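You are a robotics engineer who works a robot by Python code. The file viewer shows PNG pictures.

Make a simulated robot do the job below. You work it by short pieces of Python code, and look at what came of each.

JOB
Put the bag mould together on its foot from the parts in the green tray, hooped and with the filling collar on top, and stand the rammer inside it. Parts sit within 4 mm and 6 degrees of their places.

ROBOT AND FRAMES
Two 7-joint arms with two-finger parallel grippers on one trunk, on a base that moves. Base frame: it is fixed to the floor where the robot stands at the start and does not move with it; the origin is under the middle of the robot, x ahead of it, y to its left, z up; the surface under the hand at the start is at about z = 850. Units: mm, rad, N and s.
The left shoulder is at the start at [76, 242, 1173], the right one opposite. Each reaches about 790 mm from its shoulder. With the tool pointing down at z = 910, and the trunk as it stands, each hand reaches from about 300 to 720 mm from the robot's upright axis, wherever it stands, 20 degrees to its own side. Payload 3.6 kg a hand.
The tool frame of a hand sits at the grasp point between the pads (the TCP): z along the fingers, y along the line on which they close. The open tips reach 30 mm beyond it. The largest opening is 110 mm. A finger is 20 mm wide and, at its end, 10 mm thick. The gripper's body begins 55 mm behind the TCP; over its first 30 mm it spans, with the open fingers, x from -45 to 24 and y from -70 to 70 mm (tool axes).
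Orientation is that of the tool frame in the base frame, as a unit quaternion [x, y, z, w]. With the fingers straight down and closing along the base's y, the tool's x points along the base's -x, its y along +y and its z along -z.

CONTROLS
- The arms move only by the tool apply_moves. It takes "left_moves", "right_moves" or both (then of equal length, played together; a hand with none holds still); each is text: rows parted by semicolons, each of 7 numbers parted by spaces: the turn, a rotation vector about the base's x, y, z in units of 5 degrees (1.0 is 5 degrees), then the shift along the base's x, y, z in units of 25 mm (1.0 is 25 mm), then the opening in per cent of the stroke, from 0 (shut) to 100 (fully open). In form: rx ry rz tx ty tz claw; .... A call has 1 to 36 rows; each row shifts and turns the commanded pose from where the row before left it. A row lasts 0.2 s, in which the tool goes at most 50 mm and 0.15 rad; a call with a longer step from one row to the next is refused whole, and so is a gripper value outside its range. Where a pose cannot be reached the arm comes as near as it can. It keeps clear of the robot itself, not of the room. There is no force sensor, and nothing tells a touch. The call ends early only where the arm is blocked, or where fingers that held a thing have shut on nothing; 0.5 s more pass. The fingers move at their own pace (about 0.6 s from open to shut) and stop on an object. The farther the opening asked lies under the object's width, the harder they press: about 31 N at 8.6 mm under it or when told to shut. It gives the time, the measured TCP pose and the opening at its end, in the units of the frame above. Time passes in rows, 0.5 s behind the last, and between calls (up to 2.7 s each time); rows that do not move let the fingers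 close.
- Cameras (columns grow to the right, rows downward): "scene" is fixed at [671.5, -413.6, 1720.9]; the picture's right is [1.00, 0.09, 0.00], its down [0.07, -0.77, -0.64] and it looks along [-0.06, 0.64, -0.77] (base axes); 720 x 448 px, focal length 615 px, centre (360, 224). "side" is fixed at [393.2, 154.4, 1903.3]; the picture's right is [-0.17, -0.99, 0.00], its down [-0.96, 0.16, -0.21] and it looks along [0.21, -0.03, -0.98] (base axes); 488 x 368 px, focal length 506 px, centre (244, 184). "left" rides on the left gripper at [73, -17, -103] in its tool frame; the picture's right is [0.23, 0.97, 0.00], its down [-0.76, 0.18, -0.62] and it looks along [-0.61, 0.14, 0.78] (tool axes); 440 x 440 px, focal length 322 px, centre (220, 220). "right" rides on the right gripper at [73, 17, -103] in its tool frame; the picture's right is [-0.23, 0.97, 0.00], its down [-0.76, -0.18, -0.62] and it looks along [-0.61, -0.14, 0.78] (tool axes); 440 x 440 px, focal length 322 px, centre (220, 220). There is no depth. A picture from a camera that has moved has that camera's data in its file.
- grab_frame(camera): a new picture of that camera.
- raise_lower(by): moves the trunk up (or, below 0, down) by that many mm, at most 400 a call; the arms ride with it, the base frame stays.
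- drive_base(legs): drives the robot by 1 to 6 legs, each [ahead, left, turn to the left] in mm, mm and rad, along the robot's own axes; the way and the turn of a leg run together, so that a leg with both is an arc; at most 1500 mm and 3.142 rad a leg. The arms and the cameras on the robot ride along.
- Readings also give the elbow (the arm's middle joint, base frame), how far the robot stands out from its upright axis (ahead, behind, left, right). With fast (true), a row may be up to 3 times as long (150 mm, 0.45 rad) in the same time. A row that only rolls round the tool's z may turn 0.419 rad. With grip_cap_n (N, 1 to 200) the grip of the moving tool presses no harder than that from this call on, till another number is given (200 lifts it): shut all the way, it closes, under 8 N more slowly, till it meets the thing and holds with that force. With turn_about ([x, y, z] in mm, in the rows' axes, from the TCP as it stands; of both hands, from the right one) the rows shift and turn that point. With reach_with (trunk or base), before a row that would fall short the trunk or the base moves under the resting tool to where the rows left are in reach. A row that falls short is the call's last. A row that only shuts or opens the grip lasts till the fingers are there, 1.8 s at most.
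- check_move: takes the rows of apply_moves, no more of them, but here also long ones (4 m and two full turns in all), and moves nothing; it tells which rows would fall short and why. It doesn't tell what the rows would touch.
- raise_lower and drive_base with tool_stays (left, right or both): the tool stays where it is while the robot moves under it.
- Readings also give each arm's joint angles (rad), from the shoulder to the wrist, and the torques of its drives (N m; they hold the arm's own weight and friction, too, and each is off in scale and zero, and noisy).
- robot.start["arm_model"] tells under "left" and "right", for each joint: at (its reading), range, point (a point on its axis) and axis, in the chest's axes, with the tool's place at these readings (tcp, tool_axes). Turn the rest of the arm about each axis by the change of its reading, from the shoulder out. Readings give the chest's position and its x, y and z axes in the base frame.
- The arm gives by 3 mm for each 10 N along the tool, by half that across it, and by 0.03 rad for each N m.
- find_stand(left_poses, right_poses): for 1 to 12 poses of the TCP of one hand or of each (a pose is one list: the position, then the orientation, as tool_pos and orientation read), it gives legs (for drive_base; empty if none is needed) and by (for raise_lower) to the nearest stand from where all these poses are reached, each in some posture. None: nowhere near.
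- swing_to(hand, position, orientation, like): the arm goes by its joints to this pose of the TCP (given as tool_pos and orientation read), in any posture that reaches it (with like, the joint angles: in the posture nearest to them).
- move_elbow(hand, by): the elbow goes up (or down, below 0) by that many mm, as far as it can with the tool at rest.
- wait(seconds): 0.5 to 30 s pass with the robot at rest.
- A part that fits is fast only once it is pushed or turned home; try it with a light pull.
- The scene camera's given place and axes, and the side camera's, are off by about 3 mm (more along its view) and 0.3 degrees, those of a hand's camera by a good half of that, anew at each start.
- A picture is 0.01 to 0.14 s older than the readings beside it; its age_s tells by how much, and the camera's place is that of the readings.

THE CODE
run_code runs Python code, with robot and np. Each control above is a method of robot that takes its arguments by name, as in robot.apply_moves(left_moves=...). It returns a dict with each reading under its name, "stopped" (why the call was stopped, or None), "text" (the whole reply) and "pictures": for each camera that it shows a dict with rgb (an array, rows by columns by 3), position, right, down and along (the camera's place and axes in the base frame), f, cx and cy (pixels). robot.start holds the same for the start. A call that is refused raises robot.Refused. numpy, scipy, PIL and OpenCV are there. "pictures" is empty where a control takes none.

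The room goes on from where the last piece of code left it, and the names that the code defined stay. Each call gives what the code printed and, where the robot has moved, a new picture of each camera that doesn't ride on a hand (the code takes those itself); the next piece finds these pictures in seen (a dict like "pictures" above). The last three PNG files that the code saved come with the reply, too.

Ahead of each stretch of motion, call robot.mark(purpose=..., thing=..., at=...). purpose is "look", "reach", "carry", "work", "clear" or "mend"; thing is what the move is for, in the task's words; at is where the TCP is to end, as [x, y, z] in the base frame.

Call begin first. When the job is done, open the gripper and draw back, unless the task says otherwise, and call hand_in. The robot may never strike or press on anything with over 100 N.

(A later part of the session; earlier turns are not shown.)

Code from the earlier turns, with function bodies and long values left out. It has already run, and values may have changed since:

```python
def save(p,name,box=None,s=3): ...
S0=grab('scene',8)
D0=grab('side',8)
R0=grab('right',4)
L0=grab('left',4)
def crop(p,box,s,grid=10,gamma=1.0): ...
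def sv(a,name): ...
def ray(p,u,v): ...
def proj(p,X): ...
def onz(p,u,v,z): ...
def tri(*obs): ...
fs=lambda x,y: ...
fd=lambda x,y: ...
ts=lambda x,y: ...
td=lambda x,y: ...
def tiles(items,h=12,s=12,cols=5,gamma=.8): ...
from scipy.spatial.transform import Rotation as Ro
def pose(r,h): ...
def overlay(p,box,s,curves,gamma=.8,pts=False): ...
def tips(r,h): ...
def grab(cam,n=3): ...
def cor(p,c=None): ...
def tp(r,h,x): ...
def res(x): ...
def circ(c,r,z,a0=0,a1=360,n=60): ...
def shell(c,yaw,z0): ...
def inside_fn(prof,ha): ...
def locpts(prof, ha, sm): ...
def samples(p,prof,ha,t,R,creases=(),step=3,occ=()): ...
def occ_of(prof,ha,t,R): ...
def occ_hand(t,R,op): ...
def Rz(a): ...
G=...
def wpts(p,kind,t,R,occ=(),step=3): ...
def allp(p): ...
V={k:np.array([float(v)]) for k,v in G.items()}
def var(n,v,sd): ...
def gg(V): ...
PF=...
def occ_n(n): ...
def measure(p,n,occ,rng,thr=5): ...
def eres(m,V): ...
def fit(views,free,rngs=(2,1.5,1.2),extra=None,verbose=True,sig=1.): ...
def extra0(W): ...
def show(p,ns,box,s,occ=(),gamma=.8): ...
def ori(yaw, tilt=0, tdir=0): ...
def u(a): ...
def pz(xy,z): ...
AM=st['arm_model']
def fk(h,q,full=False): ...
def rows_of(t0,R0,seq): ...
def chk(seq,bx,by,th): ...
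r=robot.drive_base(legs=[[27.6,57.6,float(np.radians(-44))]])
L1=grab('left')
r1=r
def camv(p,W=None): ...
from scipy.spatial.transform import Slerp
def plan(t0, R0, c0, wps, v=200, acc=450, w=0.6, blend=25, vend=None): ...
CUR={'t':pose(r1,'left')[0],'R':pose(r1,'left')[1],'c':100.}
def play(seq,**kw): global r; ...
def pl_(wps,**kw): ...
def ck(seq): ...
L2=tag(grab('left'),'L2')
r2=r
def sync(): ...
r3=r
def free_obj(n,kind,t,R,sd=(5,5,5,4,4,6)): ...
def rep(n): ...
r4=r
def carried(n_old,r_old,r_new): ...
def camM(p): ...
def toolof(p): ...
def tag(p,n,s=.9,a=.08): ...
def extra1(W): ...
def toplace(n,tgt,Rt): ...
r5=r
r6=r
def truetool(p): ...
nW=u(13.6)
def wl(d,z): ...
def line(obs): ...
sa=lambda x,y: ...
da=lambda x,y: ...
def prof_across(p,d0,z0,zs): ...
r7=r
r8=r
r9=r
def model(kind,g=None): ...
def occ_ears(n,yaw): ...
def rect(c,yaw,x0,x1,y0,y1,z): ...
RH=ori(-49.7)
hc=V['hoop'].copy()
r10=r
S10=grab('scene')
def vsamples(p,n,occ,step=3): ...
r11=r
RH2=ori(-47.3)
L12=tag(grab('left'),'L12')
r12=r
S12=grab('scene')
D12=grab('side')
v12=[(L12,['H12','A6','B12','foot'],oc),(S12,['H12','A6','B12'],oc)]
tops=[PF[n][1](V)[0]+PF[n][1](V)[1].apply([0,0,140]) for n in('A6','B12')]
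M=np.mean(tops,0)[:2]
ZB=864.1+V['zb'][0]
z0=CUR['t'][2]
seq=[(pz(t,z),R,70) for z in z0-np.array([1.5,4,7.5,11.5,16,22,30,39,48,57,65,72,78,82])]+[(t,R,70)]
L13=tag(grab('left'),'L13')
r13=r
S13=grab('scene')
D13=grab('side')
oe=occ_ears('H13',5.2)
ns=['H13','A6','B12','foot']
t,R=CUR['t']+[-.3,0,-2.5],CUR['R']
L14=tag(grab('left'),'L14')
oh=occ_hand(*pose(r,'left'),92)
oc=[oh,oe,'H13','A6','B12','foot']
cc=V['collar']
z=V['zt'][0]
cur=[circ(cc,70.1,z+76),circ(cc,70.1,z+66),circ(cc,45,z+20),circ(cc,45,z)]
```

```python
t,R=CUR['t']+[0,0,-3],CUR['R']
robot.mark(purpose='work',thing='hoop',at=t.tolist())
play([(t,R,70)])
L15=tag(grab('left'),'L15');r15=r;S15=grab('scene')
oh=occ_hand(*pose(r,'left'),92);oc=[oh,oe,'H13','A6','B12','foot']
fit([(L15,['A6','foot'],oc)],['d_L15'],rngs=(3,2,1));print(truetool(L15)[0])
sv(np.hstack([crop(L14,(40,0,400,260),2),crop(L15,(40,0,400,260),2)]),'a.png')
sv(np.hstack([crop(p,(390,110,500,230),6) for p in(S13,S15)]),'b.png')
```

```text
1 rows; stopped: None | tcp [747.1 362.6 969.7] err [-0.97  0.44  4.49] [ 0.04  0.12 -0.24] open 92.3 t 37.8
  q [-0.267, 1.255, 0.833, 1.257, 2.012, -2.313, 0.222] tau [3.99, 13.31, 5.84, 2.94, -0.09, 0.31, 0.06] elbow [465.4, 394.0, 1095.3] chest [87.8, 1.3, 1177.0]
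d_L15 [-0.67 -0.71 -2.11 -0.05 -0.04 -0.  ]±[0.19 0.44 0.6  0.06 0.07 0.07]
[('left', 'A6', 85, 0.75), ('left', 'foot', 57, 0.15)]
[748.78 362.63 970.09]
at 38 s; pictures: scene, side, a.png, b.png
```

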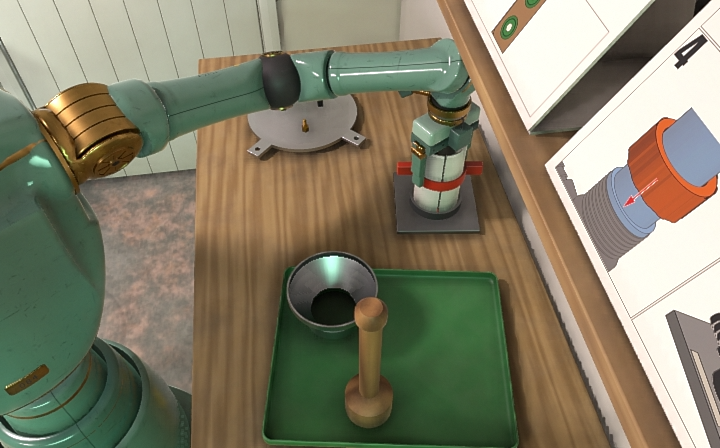

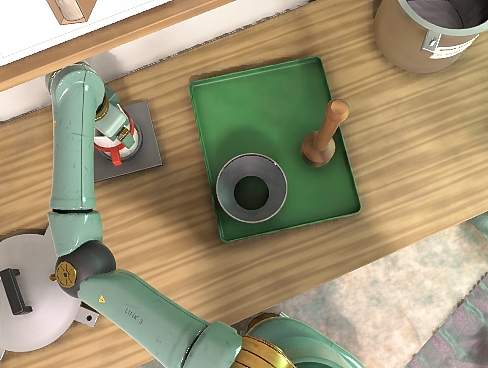

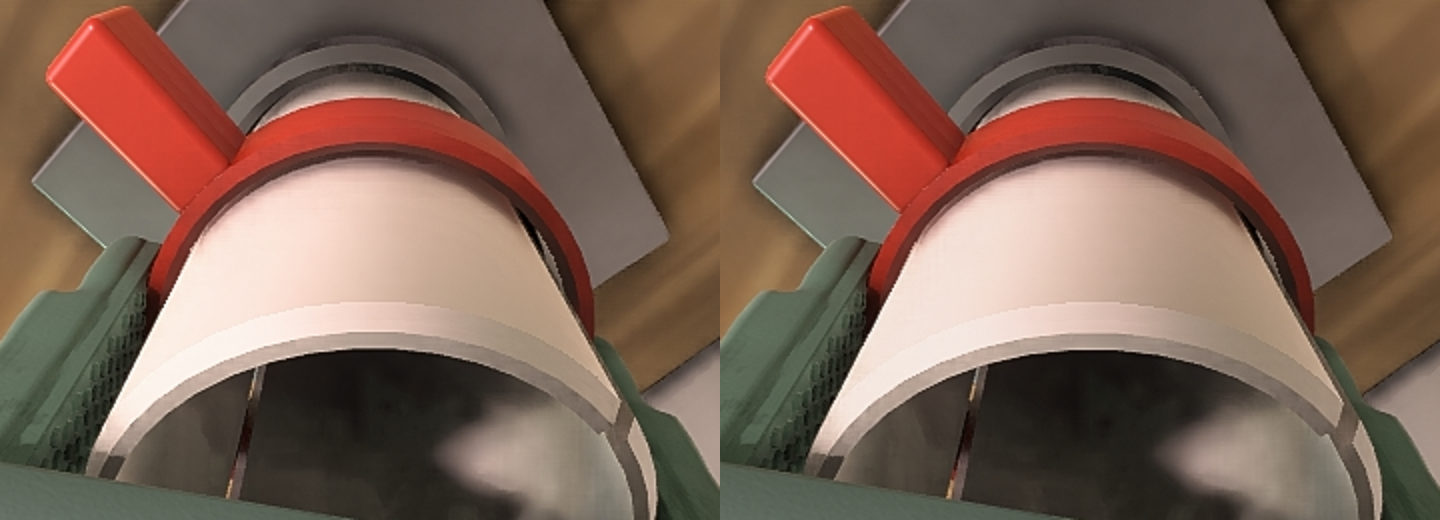

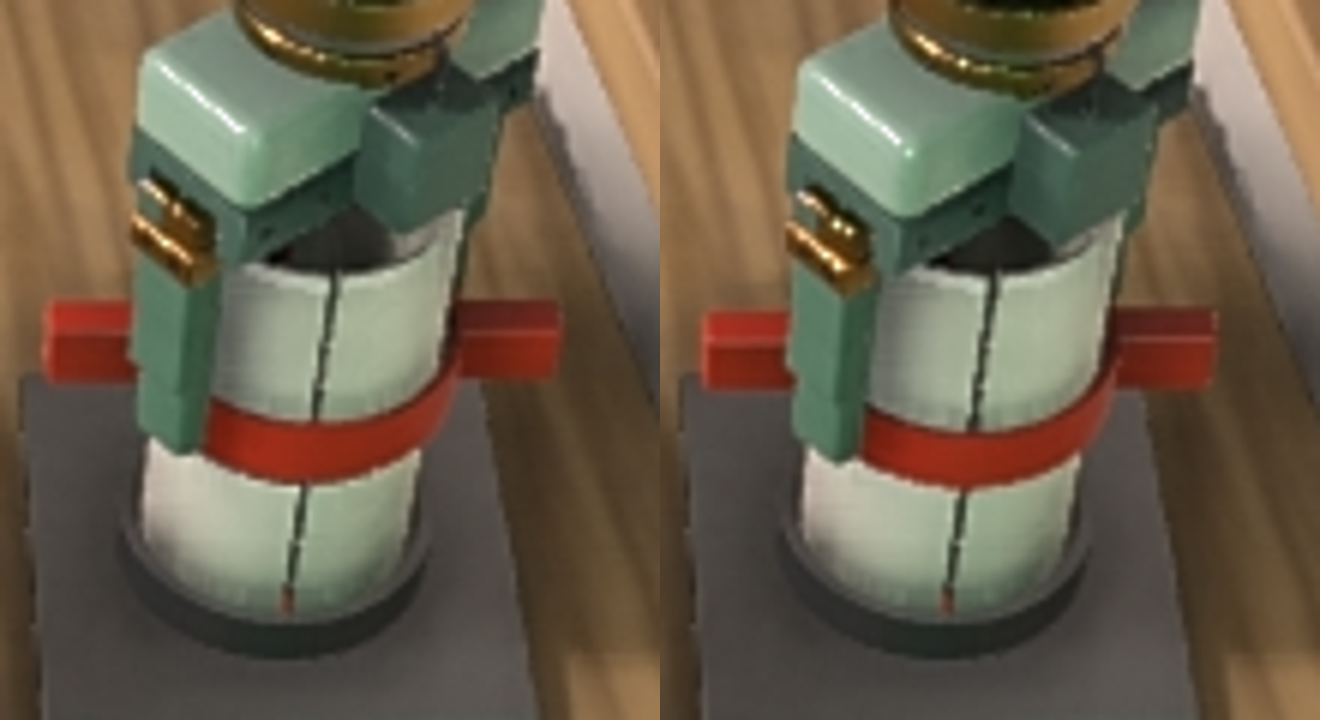

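```python
CH=np.array([88.,2,1175.7]);CA=np.array(r['chest axes']).T
RNG=np.array(AM['left']['range'])
def fkw(q):
    t,R,p,a=fk('left',q,True);return CH+CA@t,CA@R,CH+p@CA.T,a@CA.T
def sim(q,seq,k0=0.,sub=3):
    q=np.array(q,float);out=[]
    for t,R,*_ in seq:
        for it in range(sub+3):
            x,Rm,p,a=fkw(q);J=np.vstack([np.cross(a,x-p).T/300,a.T])
            er=np.r_[(t-x)/300,(R*Ro.from_matrix(Rm).inv()).as_rotvec()]/max(1,sub-it)
            w=np.ones(7)
            for _ in range(3):
                Jp=(w[:,None]*J.T)@np.linalg.inv((J*w)@J.T+1e-5*np.eye(6));dq=Jp@er
                if it<sub: dq+=(np.eye(7)-Jp@J)@(w*k0*(RNG.mean(1)-q))/sub
                bad=((q+dq<RNG[:,0])|(q+dq>RNG[:,1]))&(w>0)
                if not bad.any():break
                w[bad]=0
            q=np.clip(q+dq,*RNG.T)
        x,Rm,p,a=fkw(q);out.append((q.copy(),p[3],p[5],np.linalg.norm(x-t)))
    return out
for k0 in(0,.02,.06):
  for ra,rb in((r1,r2),(r3,r4),(r5,r6),(r7,r8),(r9,r10),(r11,r12),(r12,r13)):
    sq=plan(*pose(ra,'left'),0,[(*pose(rb,'left'),0)]);o=sim(ra['left_joint angles'],sq,k0)[-1]
    print(k0,o[1],rb['left_elbow'],o[0]-rb['left_joint angles'])
```

```text
0 [ 553.39  223.31 1288.9 ] [554.5, 225.0, 1288.4] [ 0.    0.    0.    0.   -0.    0.    0.01]
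0 [ 452.51  402.78 1088.13] [442.8, 418.0, 1116.6] [ 0.34 -0.05 -0.18 -0.01  0.13 -0.34  0.24]
0 [ 571.23  149.16 1252.25] [574.9, 154.0, 1239.7] [ 0.07  0.03 -0.19  0.    0.09  0.09 -0.07]
0 [ 504.89  369.34 1178.43] [504.9, 369.8, 1179.3] [-0.18  0.    0.17 -0.   -0.    0.01 -0.01]
0 [ 551.98  295.91 1191.35] [553.4, 286.7, 1205.9] [-0.12 -0.05  0.2   0.   -0.06 -0.08  0.05]
0 [ 478.76  393.81 1140.62] [483.2, 391.2, 1133.6] [-0.13  0.01  0.08  0.   -0.02  0.08 -0.05]
0 [ 470.93  386.04 1084.66] [469.8, 392.6, 1097.1] [ 0.13 -0.03 -0.05 -0.01 -0.02 -0.09  0.04]
0.02 [ 545.64  213.77 1310.21] [554.5, 225.0, 1288.4] [ 0.08  0.07 -0.12  0.    0.02  0.11 -0.06]
0.02 [ 451.43  404.62 1091.07] [442.8, 418.0, 1116.6] [ 0.3  -0.04 -0.16 -0.01  0.1  -0.29  0.2 ]
0.02 [ 566.35  141.03 1267.38] [574.9, 154.0, 1239.7] [ 0.14  0.08 -0.4   0.    0.22  0.18 -0.15]
0.02 [ 504.84  369.38 1178.79] [504.9, 369.8, 1179.3] [ 0.19  0.   -0.2  -0.   -0.    0.01 -0.01]
0.02 [ 554.5   287.   1207.25] [553.4, 286.7, 1205.9] [ 0.01  0.   -0.01  0.    0.    0.01 -0.  ]
0.02 [ 480.18  391.88 1136.46] [483.2, 391.2, 1133.6] [-0.05  0.    0.03  0.   -0.01  0.03 -0.02]
0.02 [ 470.36  387.57 1087.25] [469.8, 392.6, 1097.1] [ 0.1  -0.03 -0.04 -0.01 -0.02 -0.07  0.03]
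0.06 [ 534.04  199.28 1335.34] [554.5, 225.0, 1288.4] [ 0.16  0.16 -0.24  0.    0.05  0.24 -0.14]
0.06 [ 431.67  412.42 1271.51] [442.8, 418.0, 1116.6] [ 1.48  0.77 -2.26 -0.01  0.12  0.94 -0.57]
0.06 [ 561.97  132.74 1278.11] [574.9, 154.0, 1239.7] [ 0.18  0.13 -0.56  0.    0.33  0.24 -0.22]
0.06 [ 504.71  369.5  1179.88] [504.9, 369.8, 1179.3] [ 0.65  0.01 -0.67 -0.    0.    0.02 -0.02]
0.06 [ 557.1   274.11 1224.83] [553.4, 286.7, 1205.9] [ 0.1   0.07 -0.21  0.    0.09  0.11 -0.07]
0.06 [ 481.07  390.64 1133.96] [483.2, 391.2, 1133.6] [ 0.   -0.   -0.01  0.   -0.    0.    0.01]
0.06 [ 469.65  389.47 1090.64] [469.8, 392.6, 1097.1] [ 0.07 -0.02 -0.03 -0.01 -0.01 -0.04  0.02]
at 38 s; pictures: none, as the robot has not moved
```

```python
cc=V['collar'].copy();ZTR=V['zt'][0];rc=V['rammer'].copy();ZD=V['zf'][0]+V['f_hd'][0];print(ZD,cc,rc)
CT_=27.3
def cpose(c,zb,ph): return pz(c+63.1*u(ph),zb+60.9),ori(ph-90,CT_,ph+180)
def back(P_,d): return P_[0]-P_[1].apply([0,0,d]),P_[1]
GH=222.
def lean(a): return Ro.from_rotvec(np.radians(a)*pz(u(13.6-90),0))  # top toward the robot
print(lean(20).apply([0,0,1]))
def rpose(b,az,a=0,tl=73): Q=lean(a);return np.array(b)+Q.apply([0,0,GH]),Q*ori(az,tl,az)
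def whole(p1,p2,a1,a2,tl=73):
    g=cpose(cc,ZTR,p1);pl=cpose(M,996,p2);rg=rpose(pz(rc,ZTR),a1,0,tl)
    return [[(pz(M,1065),RH2),back(g,75),g],[cpose(cc,930,p1),cpose(cc+.55*(M-cc),1035,(p1+p2)/2),cpose(M,1030,p2),pl],
     [back(pl,70),back(rg,90),rg],[rpose(pz(rc,960),a1,0,tl),rpose(pz(M-135*nW,1100),a2,20,tl),rpose(pz(M-30*nW,1098),a2,20,tl),rpose(pz(M,1035),a2,0,tl),rpose(pz(M,ZD),a2,0,tl)],[back(rpose(pz(M,ZD),a2,0,tl),110)]]
def evalw(W,verbose=False,k0=0.01):
    q=r['left_joint angles'];t,R=CUR['t'],CUR['R'];s=''
    for seg in W:
        sq=plan(t,R,0,[(a,b,0) for a,b in seg],w=.7);o=sim(q,sq,k0);q=o[-1][0];t,R=seg[-1]
        Q=np.array([x[0] for x in o]);mg=np.minimum(Q-RNG[:,0],RNG[:,1]-Q).min(0)
        s+=f"| el {min(x[1][2] for x in o):.0f}-{max(x[1][2] for x in o):.0f} mg {mg.min():.2f}(j{mg.argmin()+1}) e {max(x[3] for x in o):.0f} dq {np.abs(np.diff(Q,axis=0)).max():.2f} "
        if verbose: print(q,o[-1][1],o[-1][2])
    return s
for p1,p2 in((95,125),(70,120),(105,150)):
    for a1,a2 in((-65,-25),(-75,-40),(0,0),(10,30),(-50,-50),(20,60)):
        print(p1,p2,a1,a2,evalw(whole(p1,p2,a1,a2)))
```

```text
874.0328941328416 [585.68 105.42] [653.87 -46.93]
[-0.33 -0.08  0.94]
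95 125 -65 -25 | el 993-1137 mg 0.18(j6) e 0 dq 0.22 | el 1001-1117 mg 0.29(j1) e 0 dq 0.14 | el 910-1130 mg 0.12(j4) e 0 dq 0.17 | el 918-1048 mg 0.00(j4) e 1 dq 0.18 | el 945-949 mg 0.57(j4) e 0 dq 0.11 
95 125 -75 -40 | el 993-1137 mg 0.18(j6) e 0 dq 0.22 | el 1001-1117 mg 0.29(j1) e 0 dq 0.14 | el 917-1131 mg 0.23(j1) e 0 dq 0.15 | el 924-1070 mg 0.14(j4) e 0 dq 0.18 | el 970-987 mg 0.55(j5) e 0 dq 0.10 
95 125 0 0 | el 993-1137 mg 0.18(j6) e 0 dq 0.22 | el 1001-1117 mg 0.29(j1) e 0 dq 0.14 | el 1044-1240 mg 0.00(j7) e 48 dq 1.28 | el 973-1223 mg 0.00(j1) e 66 dq 0.32 | el 975-1391 mg 0.01(j2) e 54 dq 1.81 
95 125 10 30 | el 993-1137 mg 0.18(j6) e 0 dq 0.22 | el 1001-1117 mg 0.29(j1) e 0 dq 0.14 | el 1093-1209 mg 0.03(j4) e 63 dq 1.82 | el 1075-1380 mg 0.00(j7) e 151 dq 1.55 | el 1123-1152 mg 0.00(j4) e 4 dq 0.16 
95 125 -50 -50 | el 993-1137 mg 0.18(j6) e 0 dq 0.22 | el 1001-1117 mg 0.29(j1) e 0 dq 0.14 | el 891-1130 mg 0.00(j4) e 19 dq 0.30 | el 899-1090 mg 0.03(j4) e 0 dq 0.21 | el 997-1020 mg 0.26(j6) e 0 dq 0.14 
95 125 20 60 | el 993-1137 mg 0.18(j6) e 0 dq 0.22 | el 1001-1117 mg 0.29(j1) e 0 dq 0.14 | el 1100-1263 mg 0.02(j4) e 87 dq 0.39 | el 1263-1434 mg 0.02(j2) e 48 dq 0.37 | el 1294-1401 mg 0.01(j7) e 20 dq 0.49 
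70 120 -65 -25 | el 1029-1138 mg 0.19(j6) e 0 dq 0.18 | el 1036-1122 mg 0.14(j5) e 0 dq 0.14 | el 905-1136 mg 0.13(j4) e 0 dq 0.19 | el 912-1048 mg 0.00(j4) e 1 dq 0.18 | el 945-949 mg 0.57(j4) e 0 dq 0.11 
70 120 -75 -40 | el 1029-1138 mg 0.19(j6) e 0 dq 0.18 | el 1036-1122 mg 0.14(j5) e 0 dq 0.14 | el 913-1136 mg 0.26(j1) e 0 dq 0.16 | el 920-1069 mg 0.14(j4) e 0 dq 0.18 | el 970-987 mg 0.54(j5) e 0 dq 0.10 
70 120 0 0 | el 1029-1138 mg 0.19(j6) e 0 dq 0.18 | el 1036-1122 mg 0.14(j5) e 0 dq 0.14 | el 1034-1266 mg 0.01(j7) e 50 dq 1.33 | el 973-1212 mg 0.00(j1) e 66 dq 0.30 | el 975-1391 mg 0.01(j2) e 54 dq 1.81 
70 120 10 30 | el 1029-1138 mg 0.19(j6) e 0 dq 0.18 | el 1036-1122 mg 0.14(j5) e 0 dq 0.14 | el 1086-1182 mg 0.02(j4) e 67 dq 1.54 | el 1075-1380 mg 0.00(j7) e 151 dq 1.54 | el 1123-1152 mg 0.00(j4) e 4 dq 0.17 
70 120 -50 -50 | el 1029-1138 mg 0.19(j6) e 0 dq 0.18 | el 1036-1122 mg 0.14(j5) e 0 dq 0.14 | el 892-1135 mg 0.00(j4) e 21 dq 0.28 | el 901-1090 mg 0.03(j4) e 0 dq 0.21 | el 997-1020 mg 0.25(j6) e 0 dq 0.14 
70 120 20 60 | el 1029-1138 mg 0.19(j6) e 0 dq 0.18 | el 1036-1122 mg 0.14(j5) e 0 dq 0.14 | el 1096-1329 mg 0.02(j4) e 88 dq 0.67 | el 1268-1434 mg 0.02(j2) e 46 dq 0.35 | el 1293-1401 mg 0.01(j7) e 20 dq 0.50 
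105 150 -65 -25 | el 985-1137 mg 0.18(j6) e 0 dq 0.22 | el 994-1102 mg 0.20(j4) e 0 dq 0.14 | el 925-1112 mg 0.09(j4) e 0 dq 0.15 | el 933-1048 mg 0.00(j4) e 1 dq 0.19 | el 945-950 mg 0.57(j4) e 0 dq 0.11 
105 150 -75 -40 | el 985-1137 mg 0.18(j6) e 0 dq 0.22 | el 994-1102 mg 0.20(j4) e 0 dq 0.14 | el 927-1112 mg 0.20(j1) e 0 dq 0.14 | el 934-1070 mg 0.14(j4) e 0 dq 0.19 | el 971-988 mg 0.55(j5) e 0 dq 0.10 
105 150 0 0 | el 985-1137 mg 0.18(j6) e 0 dq 0.22 | el 994-1102 mg 0.20(j4) e 0 dq 0.14 | el 1080-1344 mg 0.01(j4) e 56 dq 1.63 | el 973-1216 mg 0.00(j1) e 66 dq 0.30 | el 975-1391 mg 0.01(j2) e 54 dq 1.81 
105 150 10 30 | el 985-1137 mg 0.18(j6) e 0 dq 0.22 | el 994-1102 mg 0.20(j4) e 0 dq 0.14 | el 1090-1273 mg 0.00(j4) e 87 dq 2.48 | el 1109-1383 mg 0.00(j7) e 153 dq 1.35 | el 1123-1151 mg 0.00(j4) e 4 dq 0.17 
105 150 -50 -50 | el 985-1137 mg 0.18(j6) e 0 dq 0.22 | el 994-1102 mg 0.20(j4) e 0 dq 0.14 | el 903-1112 mg 0.00(j4) e 25 dq 0.34 | el 931-1093 mg 0.00(j5) e 0 dq 0.29 | el 1001-1020 mg 0.15(j6) e 0 dq 0.15 
105 150 20 60 | el 985-1137 mg 0.18(j6) e 0 dq 0.22 | el 994-1102 mg 0.20(j4) e 0 dq 0.14 | el 1089-1270 mg 0.00(j4) e 182 dq 1.01 | el 1261-1424 mg 0.01(j2) e 93 dq 0.48 | el 1300-1402 mg 0.01(j7) e 20 dq 0.47
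at 38 s; pictures: none, as the robot has not moved
```

```python
P1,P2=82.5,122.5
t,R=CUR['t'].copy(),CUR['R']
robot.mark(purpose='clear',thing='hoop',at=(t+[0,0,5]).tolist())
play([(t+[0,0,3],R,90),(t+[0,0,5],R,99)])
g=cpose(cc,ZTR-1,P1);pre=back(g,85)
robot.mark(purpose='reach',thing='filling collar',at=g[0].tolist())
mid=(pz(.5*(M+pre[0][:2]),1058),Slerp([0,1],Ro.concatenate([R,g[1]]))(.55),55)
seq=pl_([(pz(t,1078),R,99),mid,(*pre,27),(*g,25)],blend=[24,40,30],v=190,w=.68,vend=(70,10))
for x in seq: print(x[0],round(x[2]))
ck(seq);play(seq)
L16=tag(grab('left'),'L16');r16=r;S16=grab('scene');D16=grab('side')
oh=occ_hand(*pose(r,'left'),27)
fit([(L16,['collar'],[oh])],['d_L16'],rngs=(3,2,1));print(truetool(L16)[0]-cpose(cc,ZTR,P1)[0])
sv(show(L16,['collar'],(0,0,440,330),3,[oh]),'a.png')
sv(overlay(camv(S16),(270,110,500,345),5,tips(r,'left')),'b.png')
```

```text
2 rows; stopped: None | tcp [748.9 361.8 970.8] err [ 0.83 -0.36  0.59] [ 0.09  0.22 -0.24] open 109.3 t 38.6
  q [-0.274, 1.258, 0.843, 1.262, 2.023, -2.323, 0.232] tau [4.24, 14.78, 6.39, 2.7, -0.11, 0.13, 0.01] elbow [468.1, 391.9, 1096.8] chest [87.5, 1.8, 1175.7]
[748.07 362.16 980.16] 99
[ 748.07  362.16 1006.76] 99
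[ 748.07  362.16 1043.31] 99
[ 744.    357.95 1071.84] 98
[ 725.66  338.98 1072.01] 86
[ 704.37  316.96 1066.33] 73
[ 683.07  294.89 1059.4 ] 61
[ 661.72  272.6  1046.66] 51
[ 640.3   250.09 1028.27] 43
[ 618.88  227.55 1008.91] 35
[602.12 206.43 986.36] 27
[596.76 189.6  957.67] 26
[595.23 177.97 934.95] 26
[594.29 170.83 920.98] 25
[593.92 167.98 915.42] 25
15 every row is in reach
15 rows; stopped: None | tcp [594.8 167.6 915. ] err [ 0.88 -0.38 -0.42] [ 0.16 -0.27  0.13] open 26.4 t 42.1
  q [-0.559, 0.911, 0.853, 2.061, 2.119, -1.848, 1.218] tau [2.13, 8.34, 6.73, 2.76, 0.26, 0.49, 0.01] elbow [377.0, 421.2, 1028.8] chest [87.3, 1.8, 1176.1]
d_L16 [ 0.52  0.04  0.25 -0.01  0.01  0.01]±[0.15 0.29 0.4  0.07 0.07 0.08]
[('left', 'collar', 87, 0.23)]
[ 1.19  0.1  -0.87]
at 42 s; pictures: scene, side, a.png, b.png
```

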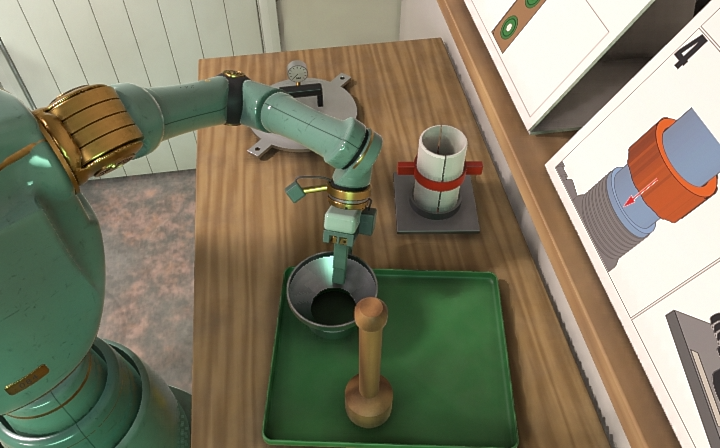

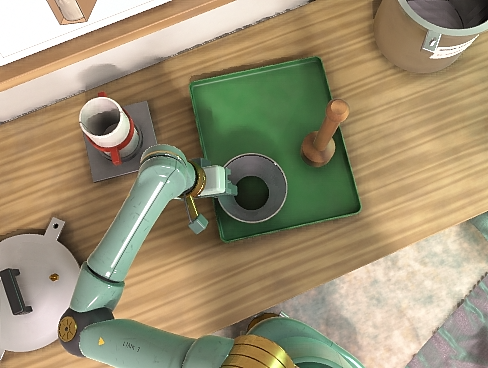

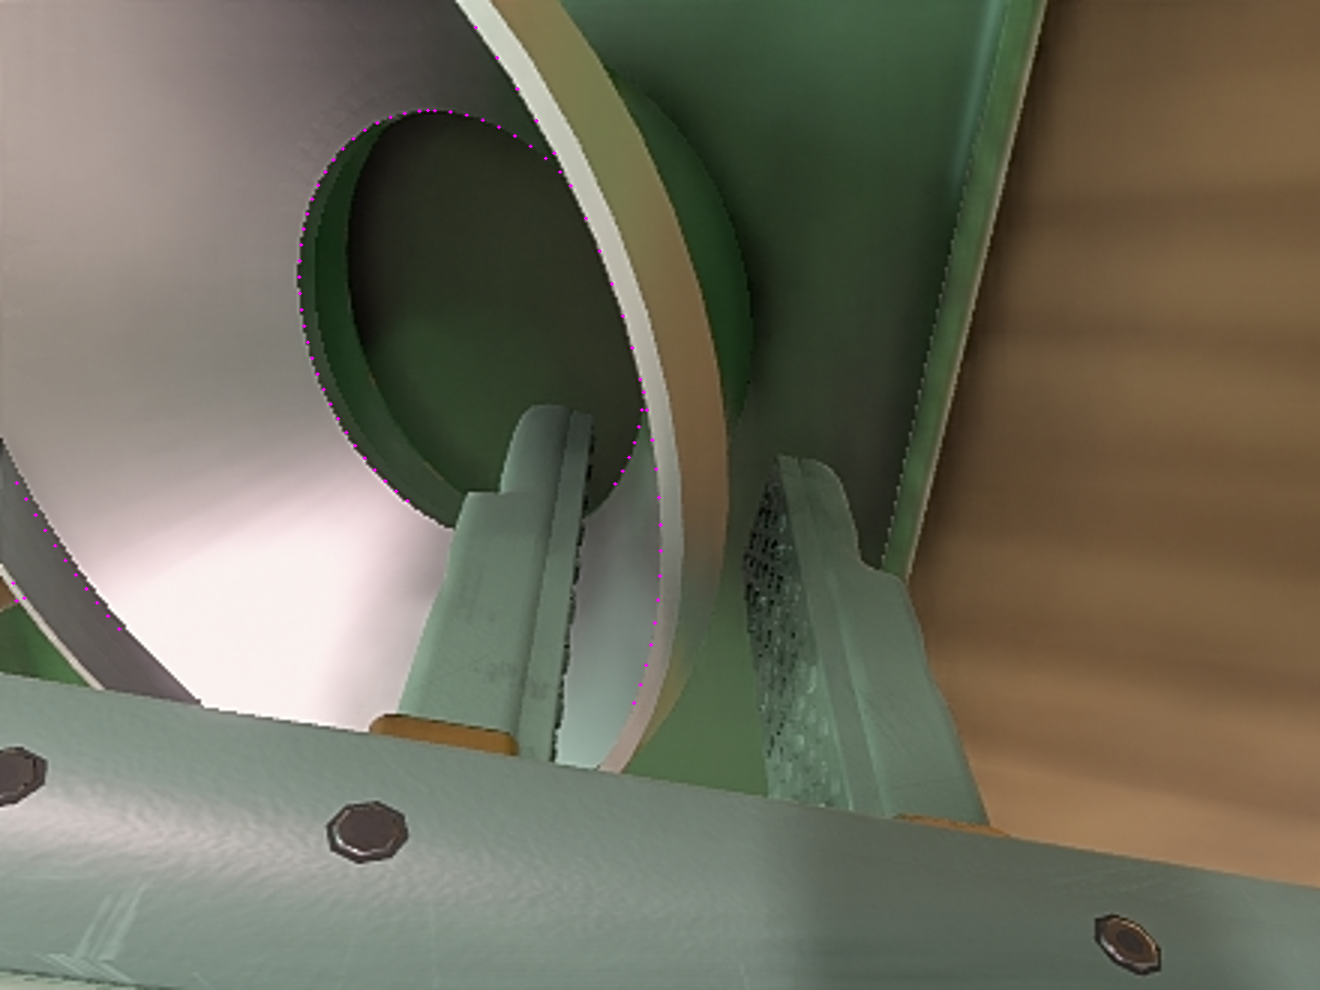

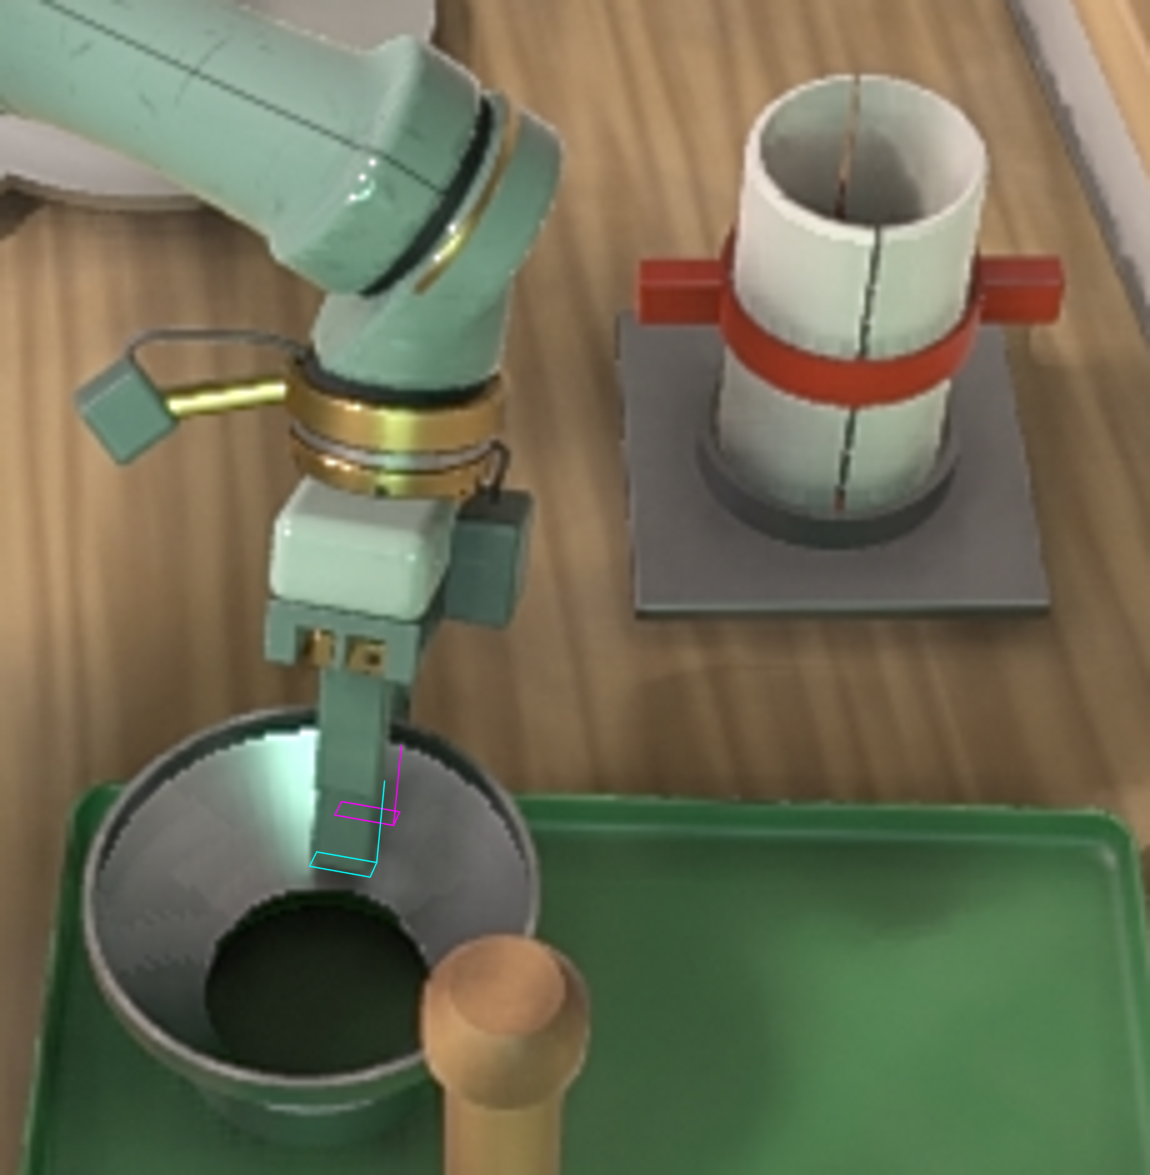

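```python
G.update(c_zs=16,c_lo=10,c_ri=41.8,c_zc=4);var('c_zs',[16],1.5);var('c_lo',[10],1.5);var('c_ri',[41.8],.3);var('c_zc',[4],2);var('c_rs',[47],1.5)
_m2=model
def model(kind,g=None):
    g=g or gg(V)
    if kind=='collar':
        ro,h,zt=g['c_ro'],g['c_h'],g['c_zt']
        return [(g['c_rs']-2.5,0),(g['c_rs'],0),(g['c_rs'],zt),(g['c_rt']+3.5,zt),(ro,h-g['c_lo']),(ro,h),(ro-g['c_t'],h),(ro-g['c_t'],h-g['c_lip']),(g['c_rt'],zt),(g['c_rt'],g['c_zs']),(g['c_ri'],g['c_zs']),(g['c_ri'],g['c_zc'])],180,(2,5,6,7,8)
    return _m2(kind,g)
CEDG=tuple(range(12))
vc=[(L16,['collar'],[oh]),(L1,['collar'],[]),(S0,['collar'],['rammer','A']),(D0,['collar'],[])]
fit(vc,['collar','d_L16','c_ro','c_h','c_zt','c_rs','c_rt','c_lo','c_lip','c_zs','c_zc','c_ri'],rngs=(1.5,1,1));dt=truetool(L16)[0]-cpose(V['collar'],ZTR,P1)[0];print(dt)
t,R=CUR['t']-dt,CUR['R']
robot.mark(purpose='reach',thing='filling collar',at=t.tolist())
play([(t,R,18),(t,R,12),(t,R,0)])
L17=tag(grab('left'),'L17');r17=r;S17=grab('scene');D17=grab('side')
oh=occ_hand(*pose(r,'left'),8)
free_obj('C17','collar',*PF['collar'][1](V),sd=(4,4,4,5,5,.1))
fit([(L17,['C17'],[oh]),(S17,['C17'],[oh,'rammer']),(D17,['C17'],[oh])],['C17','d_L17'],rngs=(2.5,1.5,1,1));rep('C17')
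sv(show(L17,['C17'],(0,0,440,330),3,[oh]),'a.png')
sv(np.hstack([show(S17,['C17'],(280,240,385,345),7,[oh,'rammer']),show(D17,['C17'],(200,135,305,240),7,[oh])]),'b.png')
```

```text
collar [585.71 105.4 ]±[0.08 0.08]; d_L16 [ 0.49  0.38 -0.63 -0.01 -0.03 -0.02]±[0.23 0.27 0.39 0.07 0.07 0.08]; c_ro [70.08]±[0.06]; c_h [76.25]±[0.21]; c_zt [20.54]±[0.29]; c_rs [46.87]±[0.2]; c_rt [36.54]±[0.09]; c_lo [11.34]±[0.25]; c_lip [10.39]±[0.28]; c_zs [16.9]±[0.33]; c_zc [1.83]±[0.47]; c_ri [41.82]±[0.28]
[('left', 'collar', 224, 0.26), ('left', 'collar', 399, 0.18), ('scene', 'collar', 504, 0.14), ('side', 'collar', 564, 0.1)]
[0.96 0.38 0.02]
3 rows; stopped: None | tcp [592.9 167.1 916.8] err [-0.06 -0.5   1.4 ] [-0.07 -0.34  0.27] open 8.0 t 42.9
  q [-0.562, 0.906, 0.862, 2.068, 2.119, -1.85, 1.218] tau [1.22, 7.54, 5.95, 2.45, 0.0, 0.15, 0.12] elbow [371.6, 422.0, 1030.0] chest [87.1, 2.4, 1175.8]
C17 [ 2.06 -0.6   1.74 -0.95  1.97  0.  ]±[0.15 0.17 0.25 0.1  0.11 0.1 ]; d_L17 [ 0.21 -0.29  0.3   0.01  0.01 -0.  ]±[0.27 0.28 0.33 0.07 0.07 0.08]
[('left', 'C17', 209, 0.24), ('scene', 'C17', 492, 0.12), ('side', 'C17', 417, 0.11)]
C17 at [587.77 104.8  857.26] lean(x,y) deg [1.97 0.95] yaw 359.98
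at 43 s; pictures: scene, side, a.png, b.png
```

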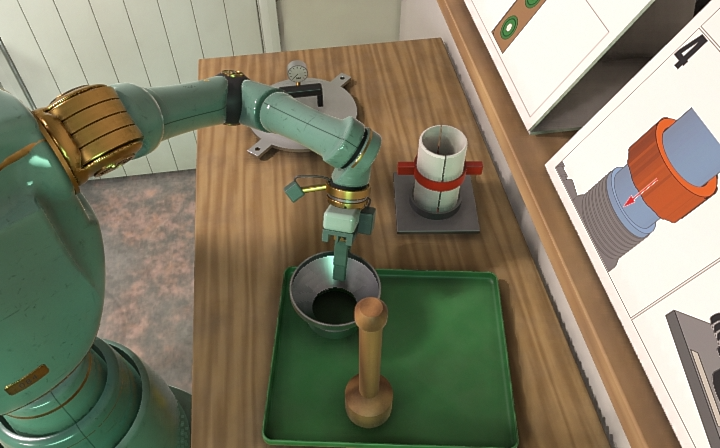

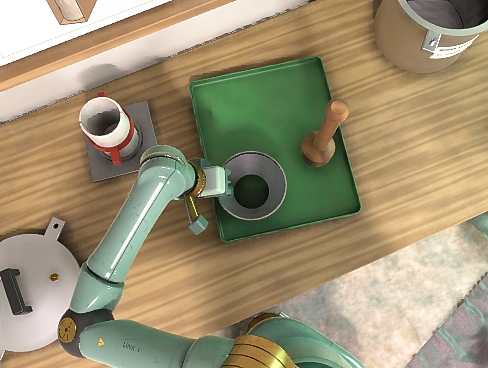

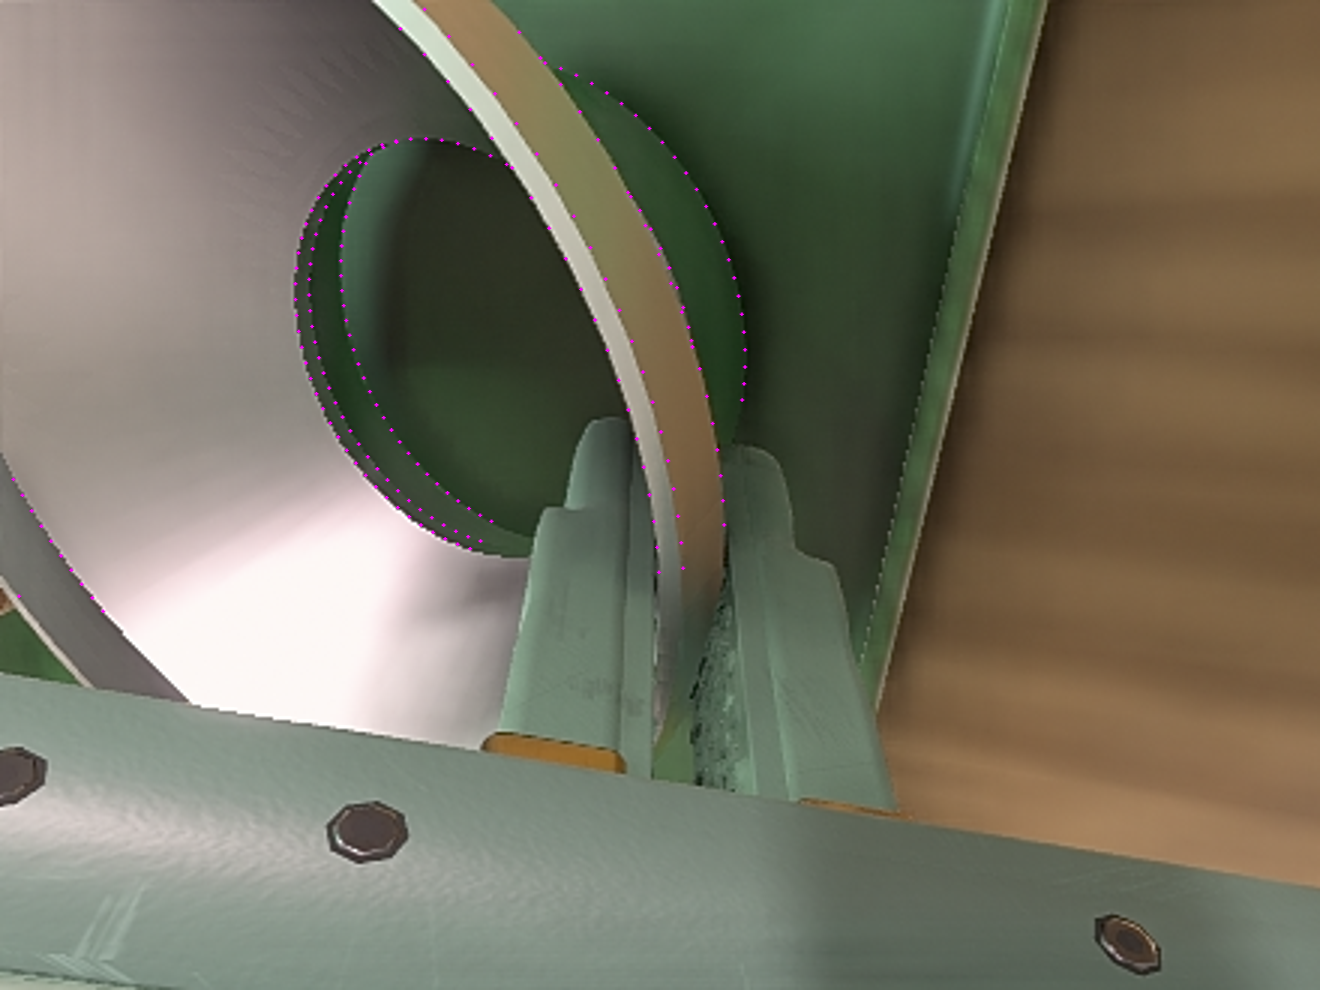

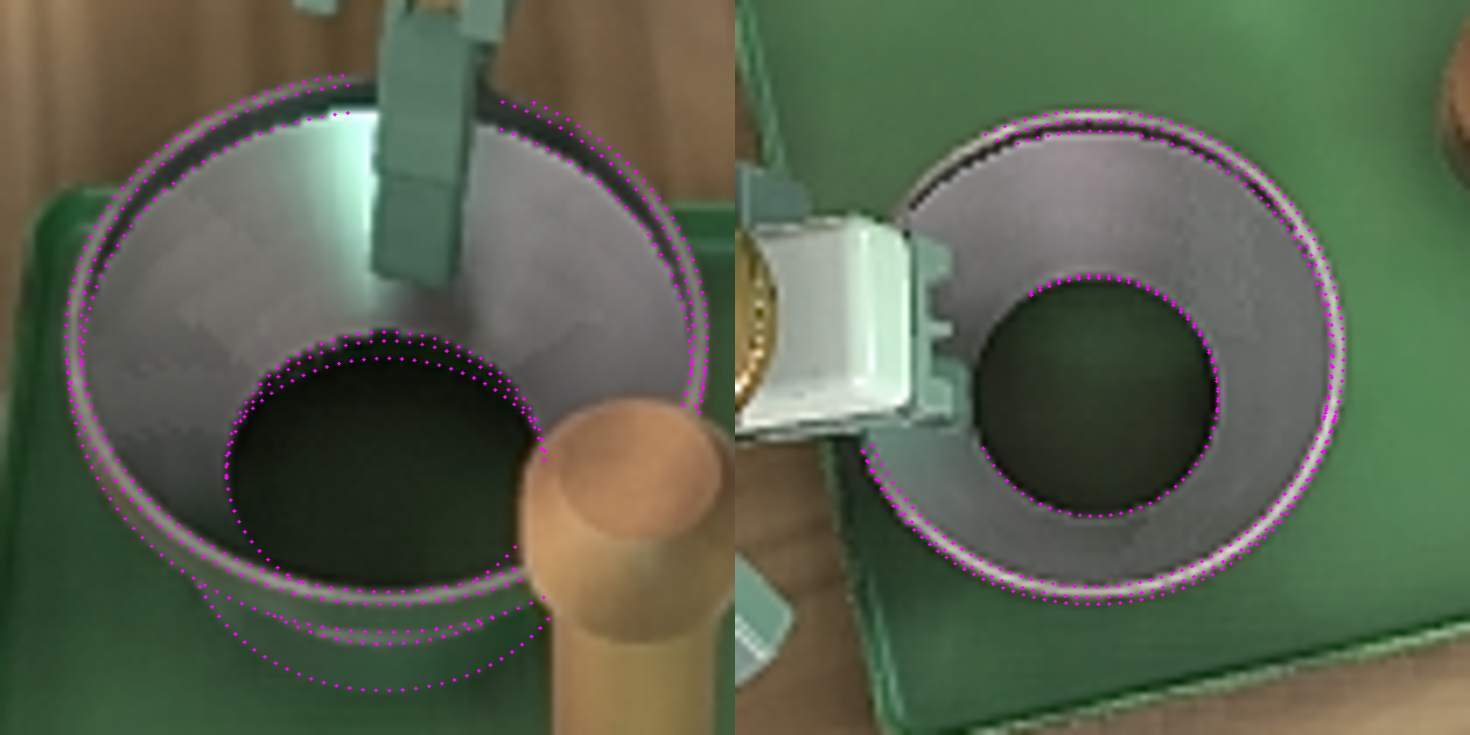

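```python
Y=P2-P1
w1=toplace('C17',pz(cc+[2,0],945),Rz(0));w2=toplace('C17',pz(cc+.52*(M-cc),1040),Rz(Y*.65));w3=toplace('C17',pz(M-10*u(58),1042),Rz(Y));w4=toplace('C17',pz(M,1031),Rz(Y))
robot.mark(purpose='carry',thing='filling collar',at=(w4[0]-[0,0,35]).tolist())
seq=pl_([(*w,0) for w in(w1,w2,w3,w4)],blend=[50,40,12],v=160,acc=300,w=.6)
o=sim(r['left_joint angles'],seq);print(min(x[1][2] for x in o),max(x[2][2] for x in o))
ck(seq);play(seq)
L18=tag(grab('left'),'L18');r18=r;S18=grab('scene');D18=grab('side')
oh=occ_hand(*pose(r,'left'),8)
free_obj('C18','collar',pz(M,1031),Rz(0),sd=(4,4,4,5,5,.1))
fit([(L18,['C18'],[oh]),(S18,['C18'],[oh]),(D18,['C18'],[oh])],['C18','d_L18'],rngs=(3,2,1.5,1));rep('C18')
oc=[oh,'C18','A6','B12','foot','H13'];ns=['C18','A6','B12','foot']
sv(show(L18,ns,(0,0,440,330),3,oc),'a.png')
sv(np.hstack([show(S18,ns,(385,50,505,220),6,oc),show(D18,ns,(35,40,155,210),6,oc)]),'b.png')
```

```text
1032.8295950358315 1271.5652663330575
16 every row is in reach
16 rows; stopped: None | tcp [ 709.6  411.7 1089.2] err [-0.5  -0.51 -1.12] [ 0.07  0.   -0.12] open 7.9 t 46.4
  q [-0.826, 1.15, 1.691, 1.319, 2.381, -2.335, 1.527] tau [0.87, 9.14, 6.97, 3.33, 0.42, 0.82, 0.05] elbow [407.8, 439.0, 1117.6] chest [88.8, 2.6, 1175.5]
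C18 [-0.57 -1.32 -3.6  -0.01  1.24 -0.  ]±[0.15 0.22 0.23 0.11 0.09 0.1 ]; d_L18 [-0.04 -0.94 -0.57  0.03 -0.02 -0.01]±[0.27 0.28 0.35 0.07 0.07 0.08]
[('left', 'C18', 223, 0.27), ('scene', 'C18', 488, 0.24), ('side', 'C18', 454, 0.19)]
C18 at [ 746.84  361.49 1027.4 ] lean(x,y) deg [1.24 0.01] yaw 360.0
at 46 s; pictures: scene, side, a.png, b.png
```

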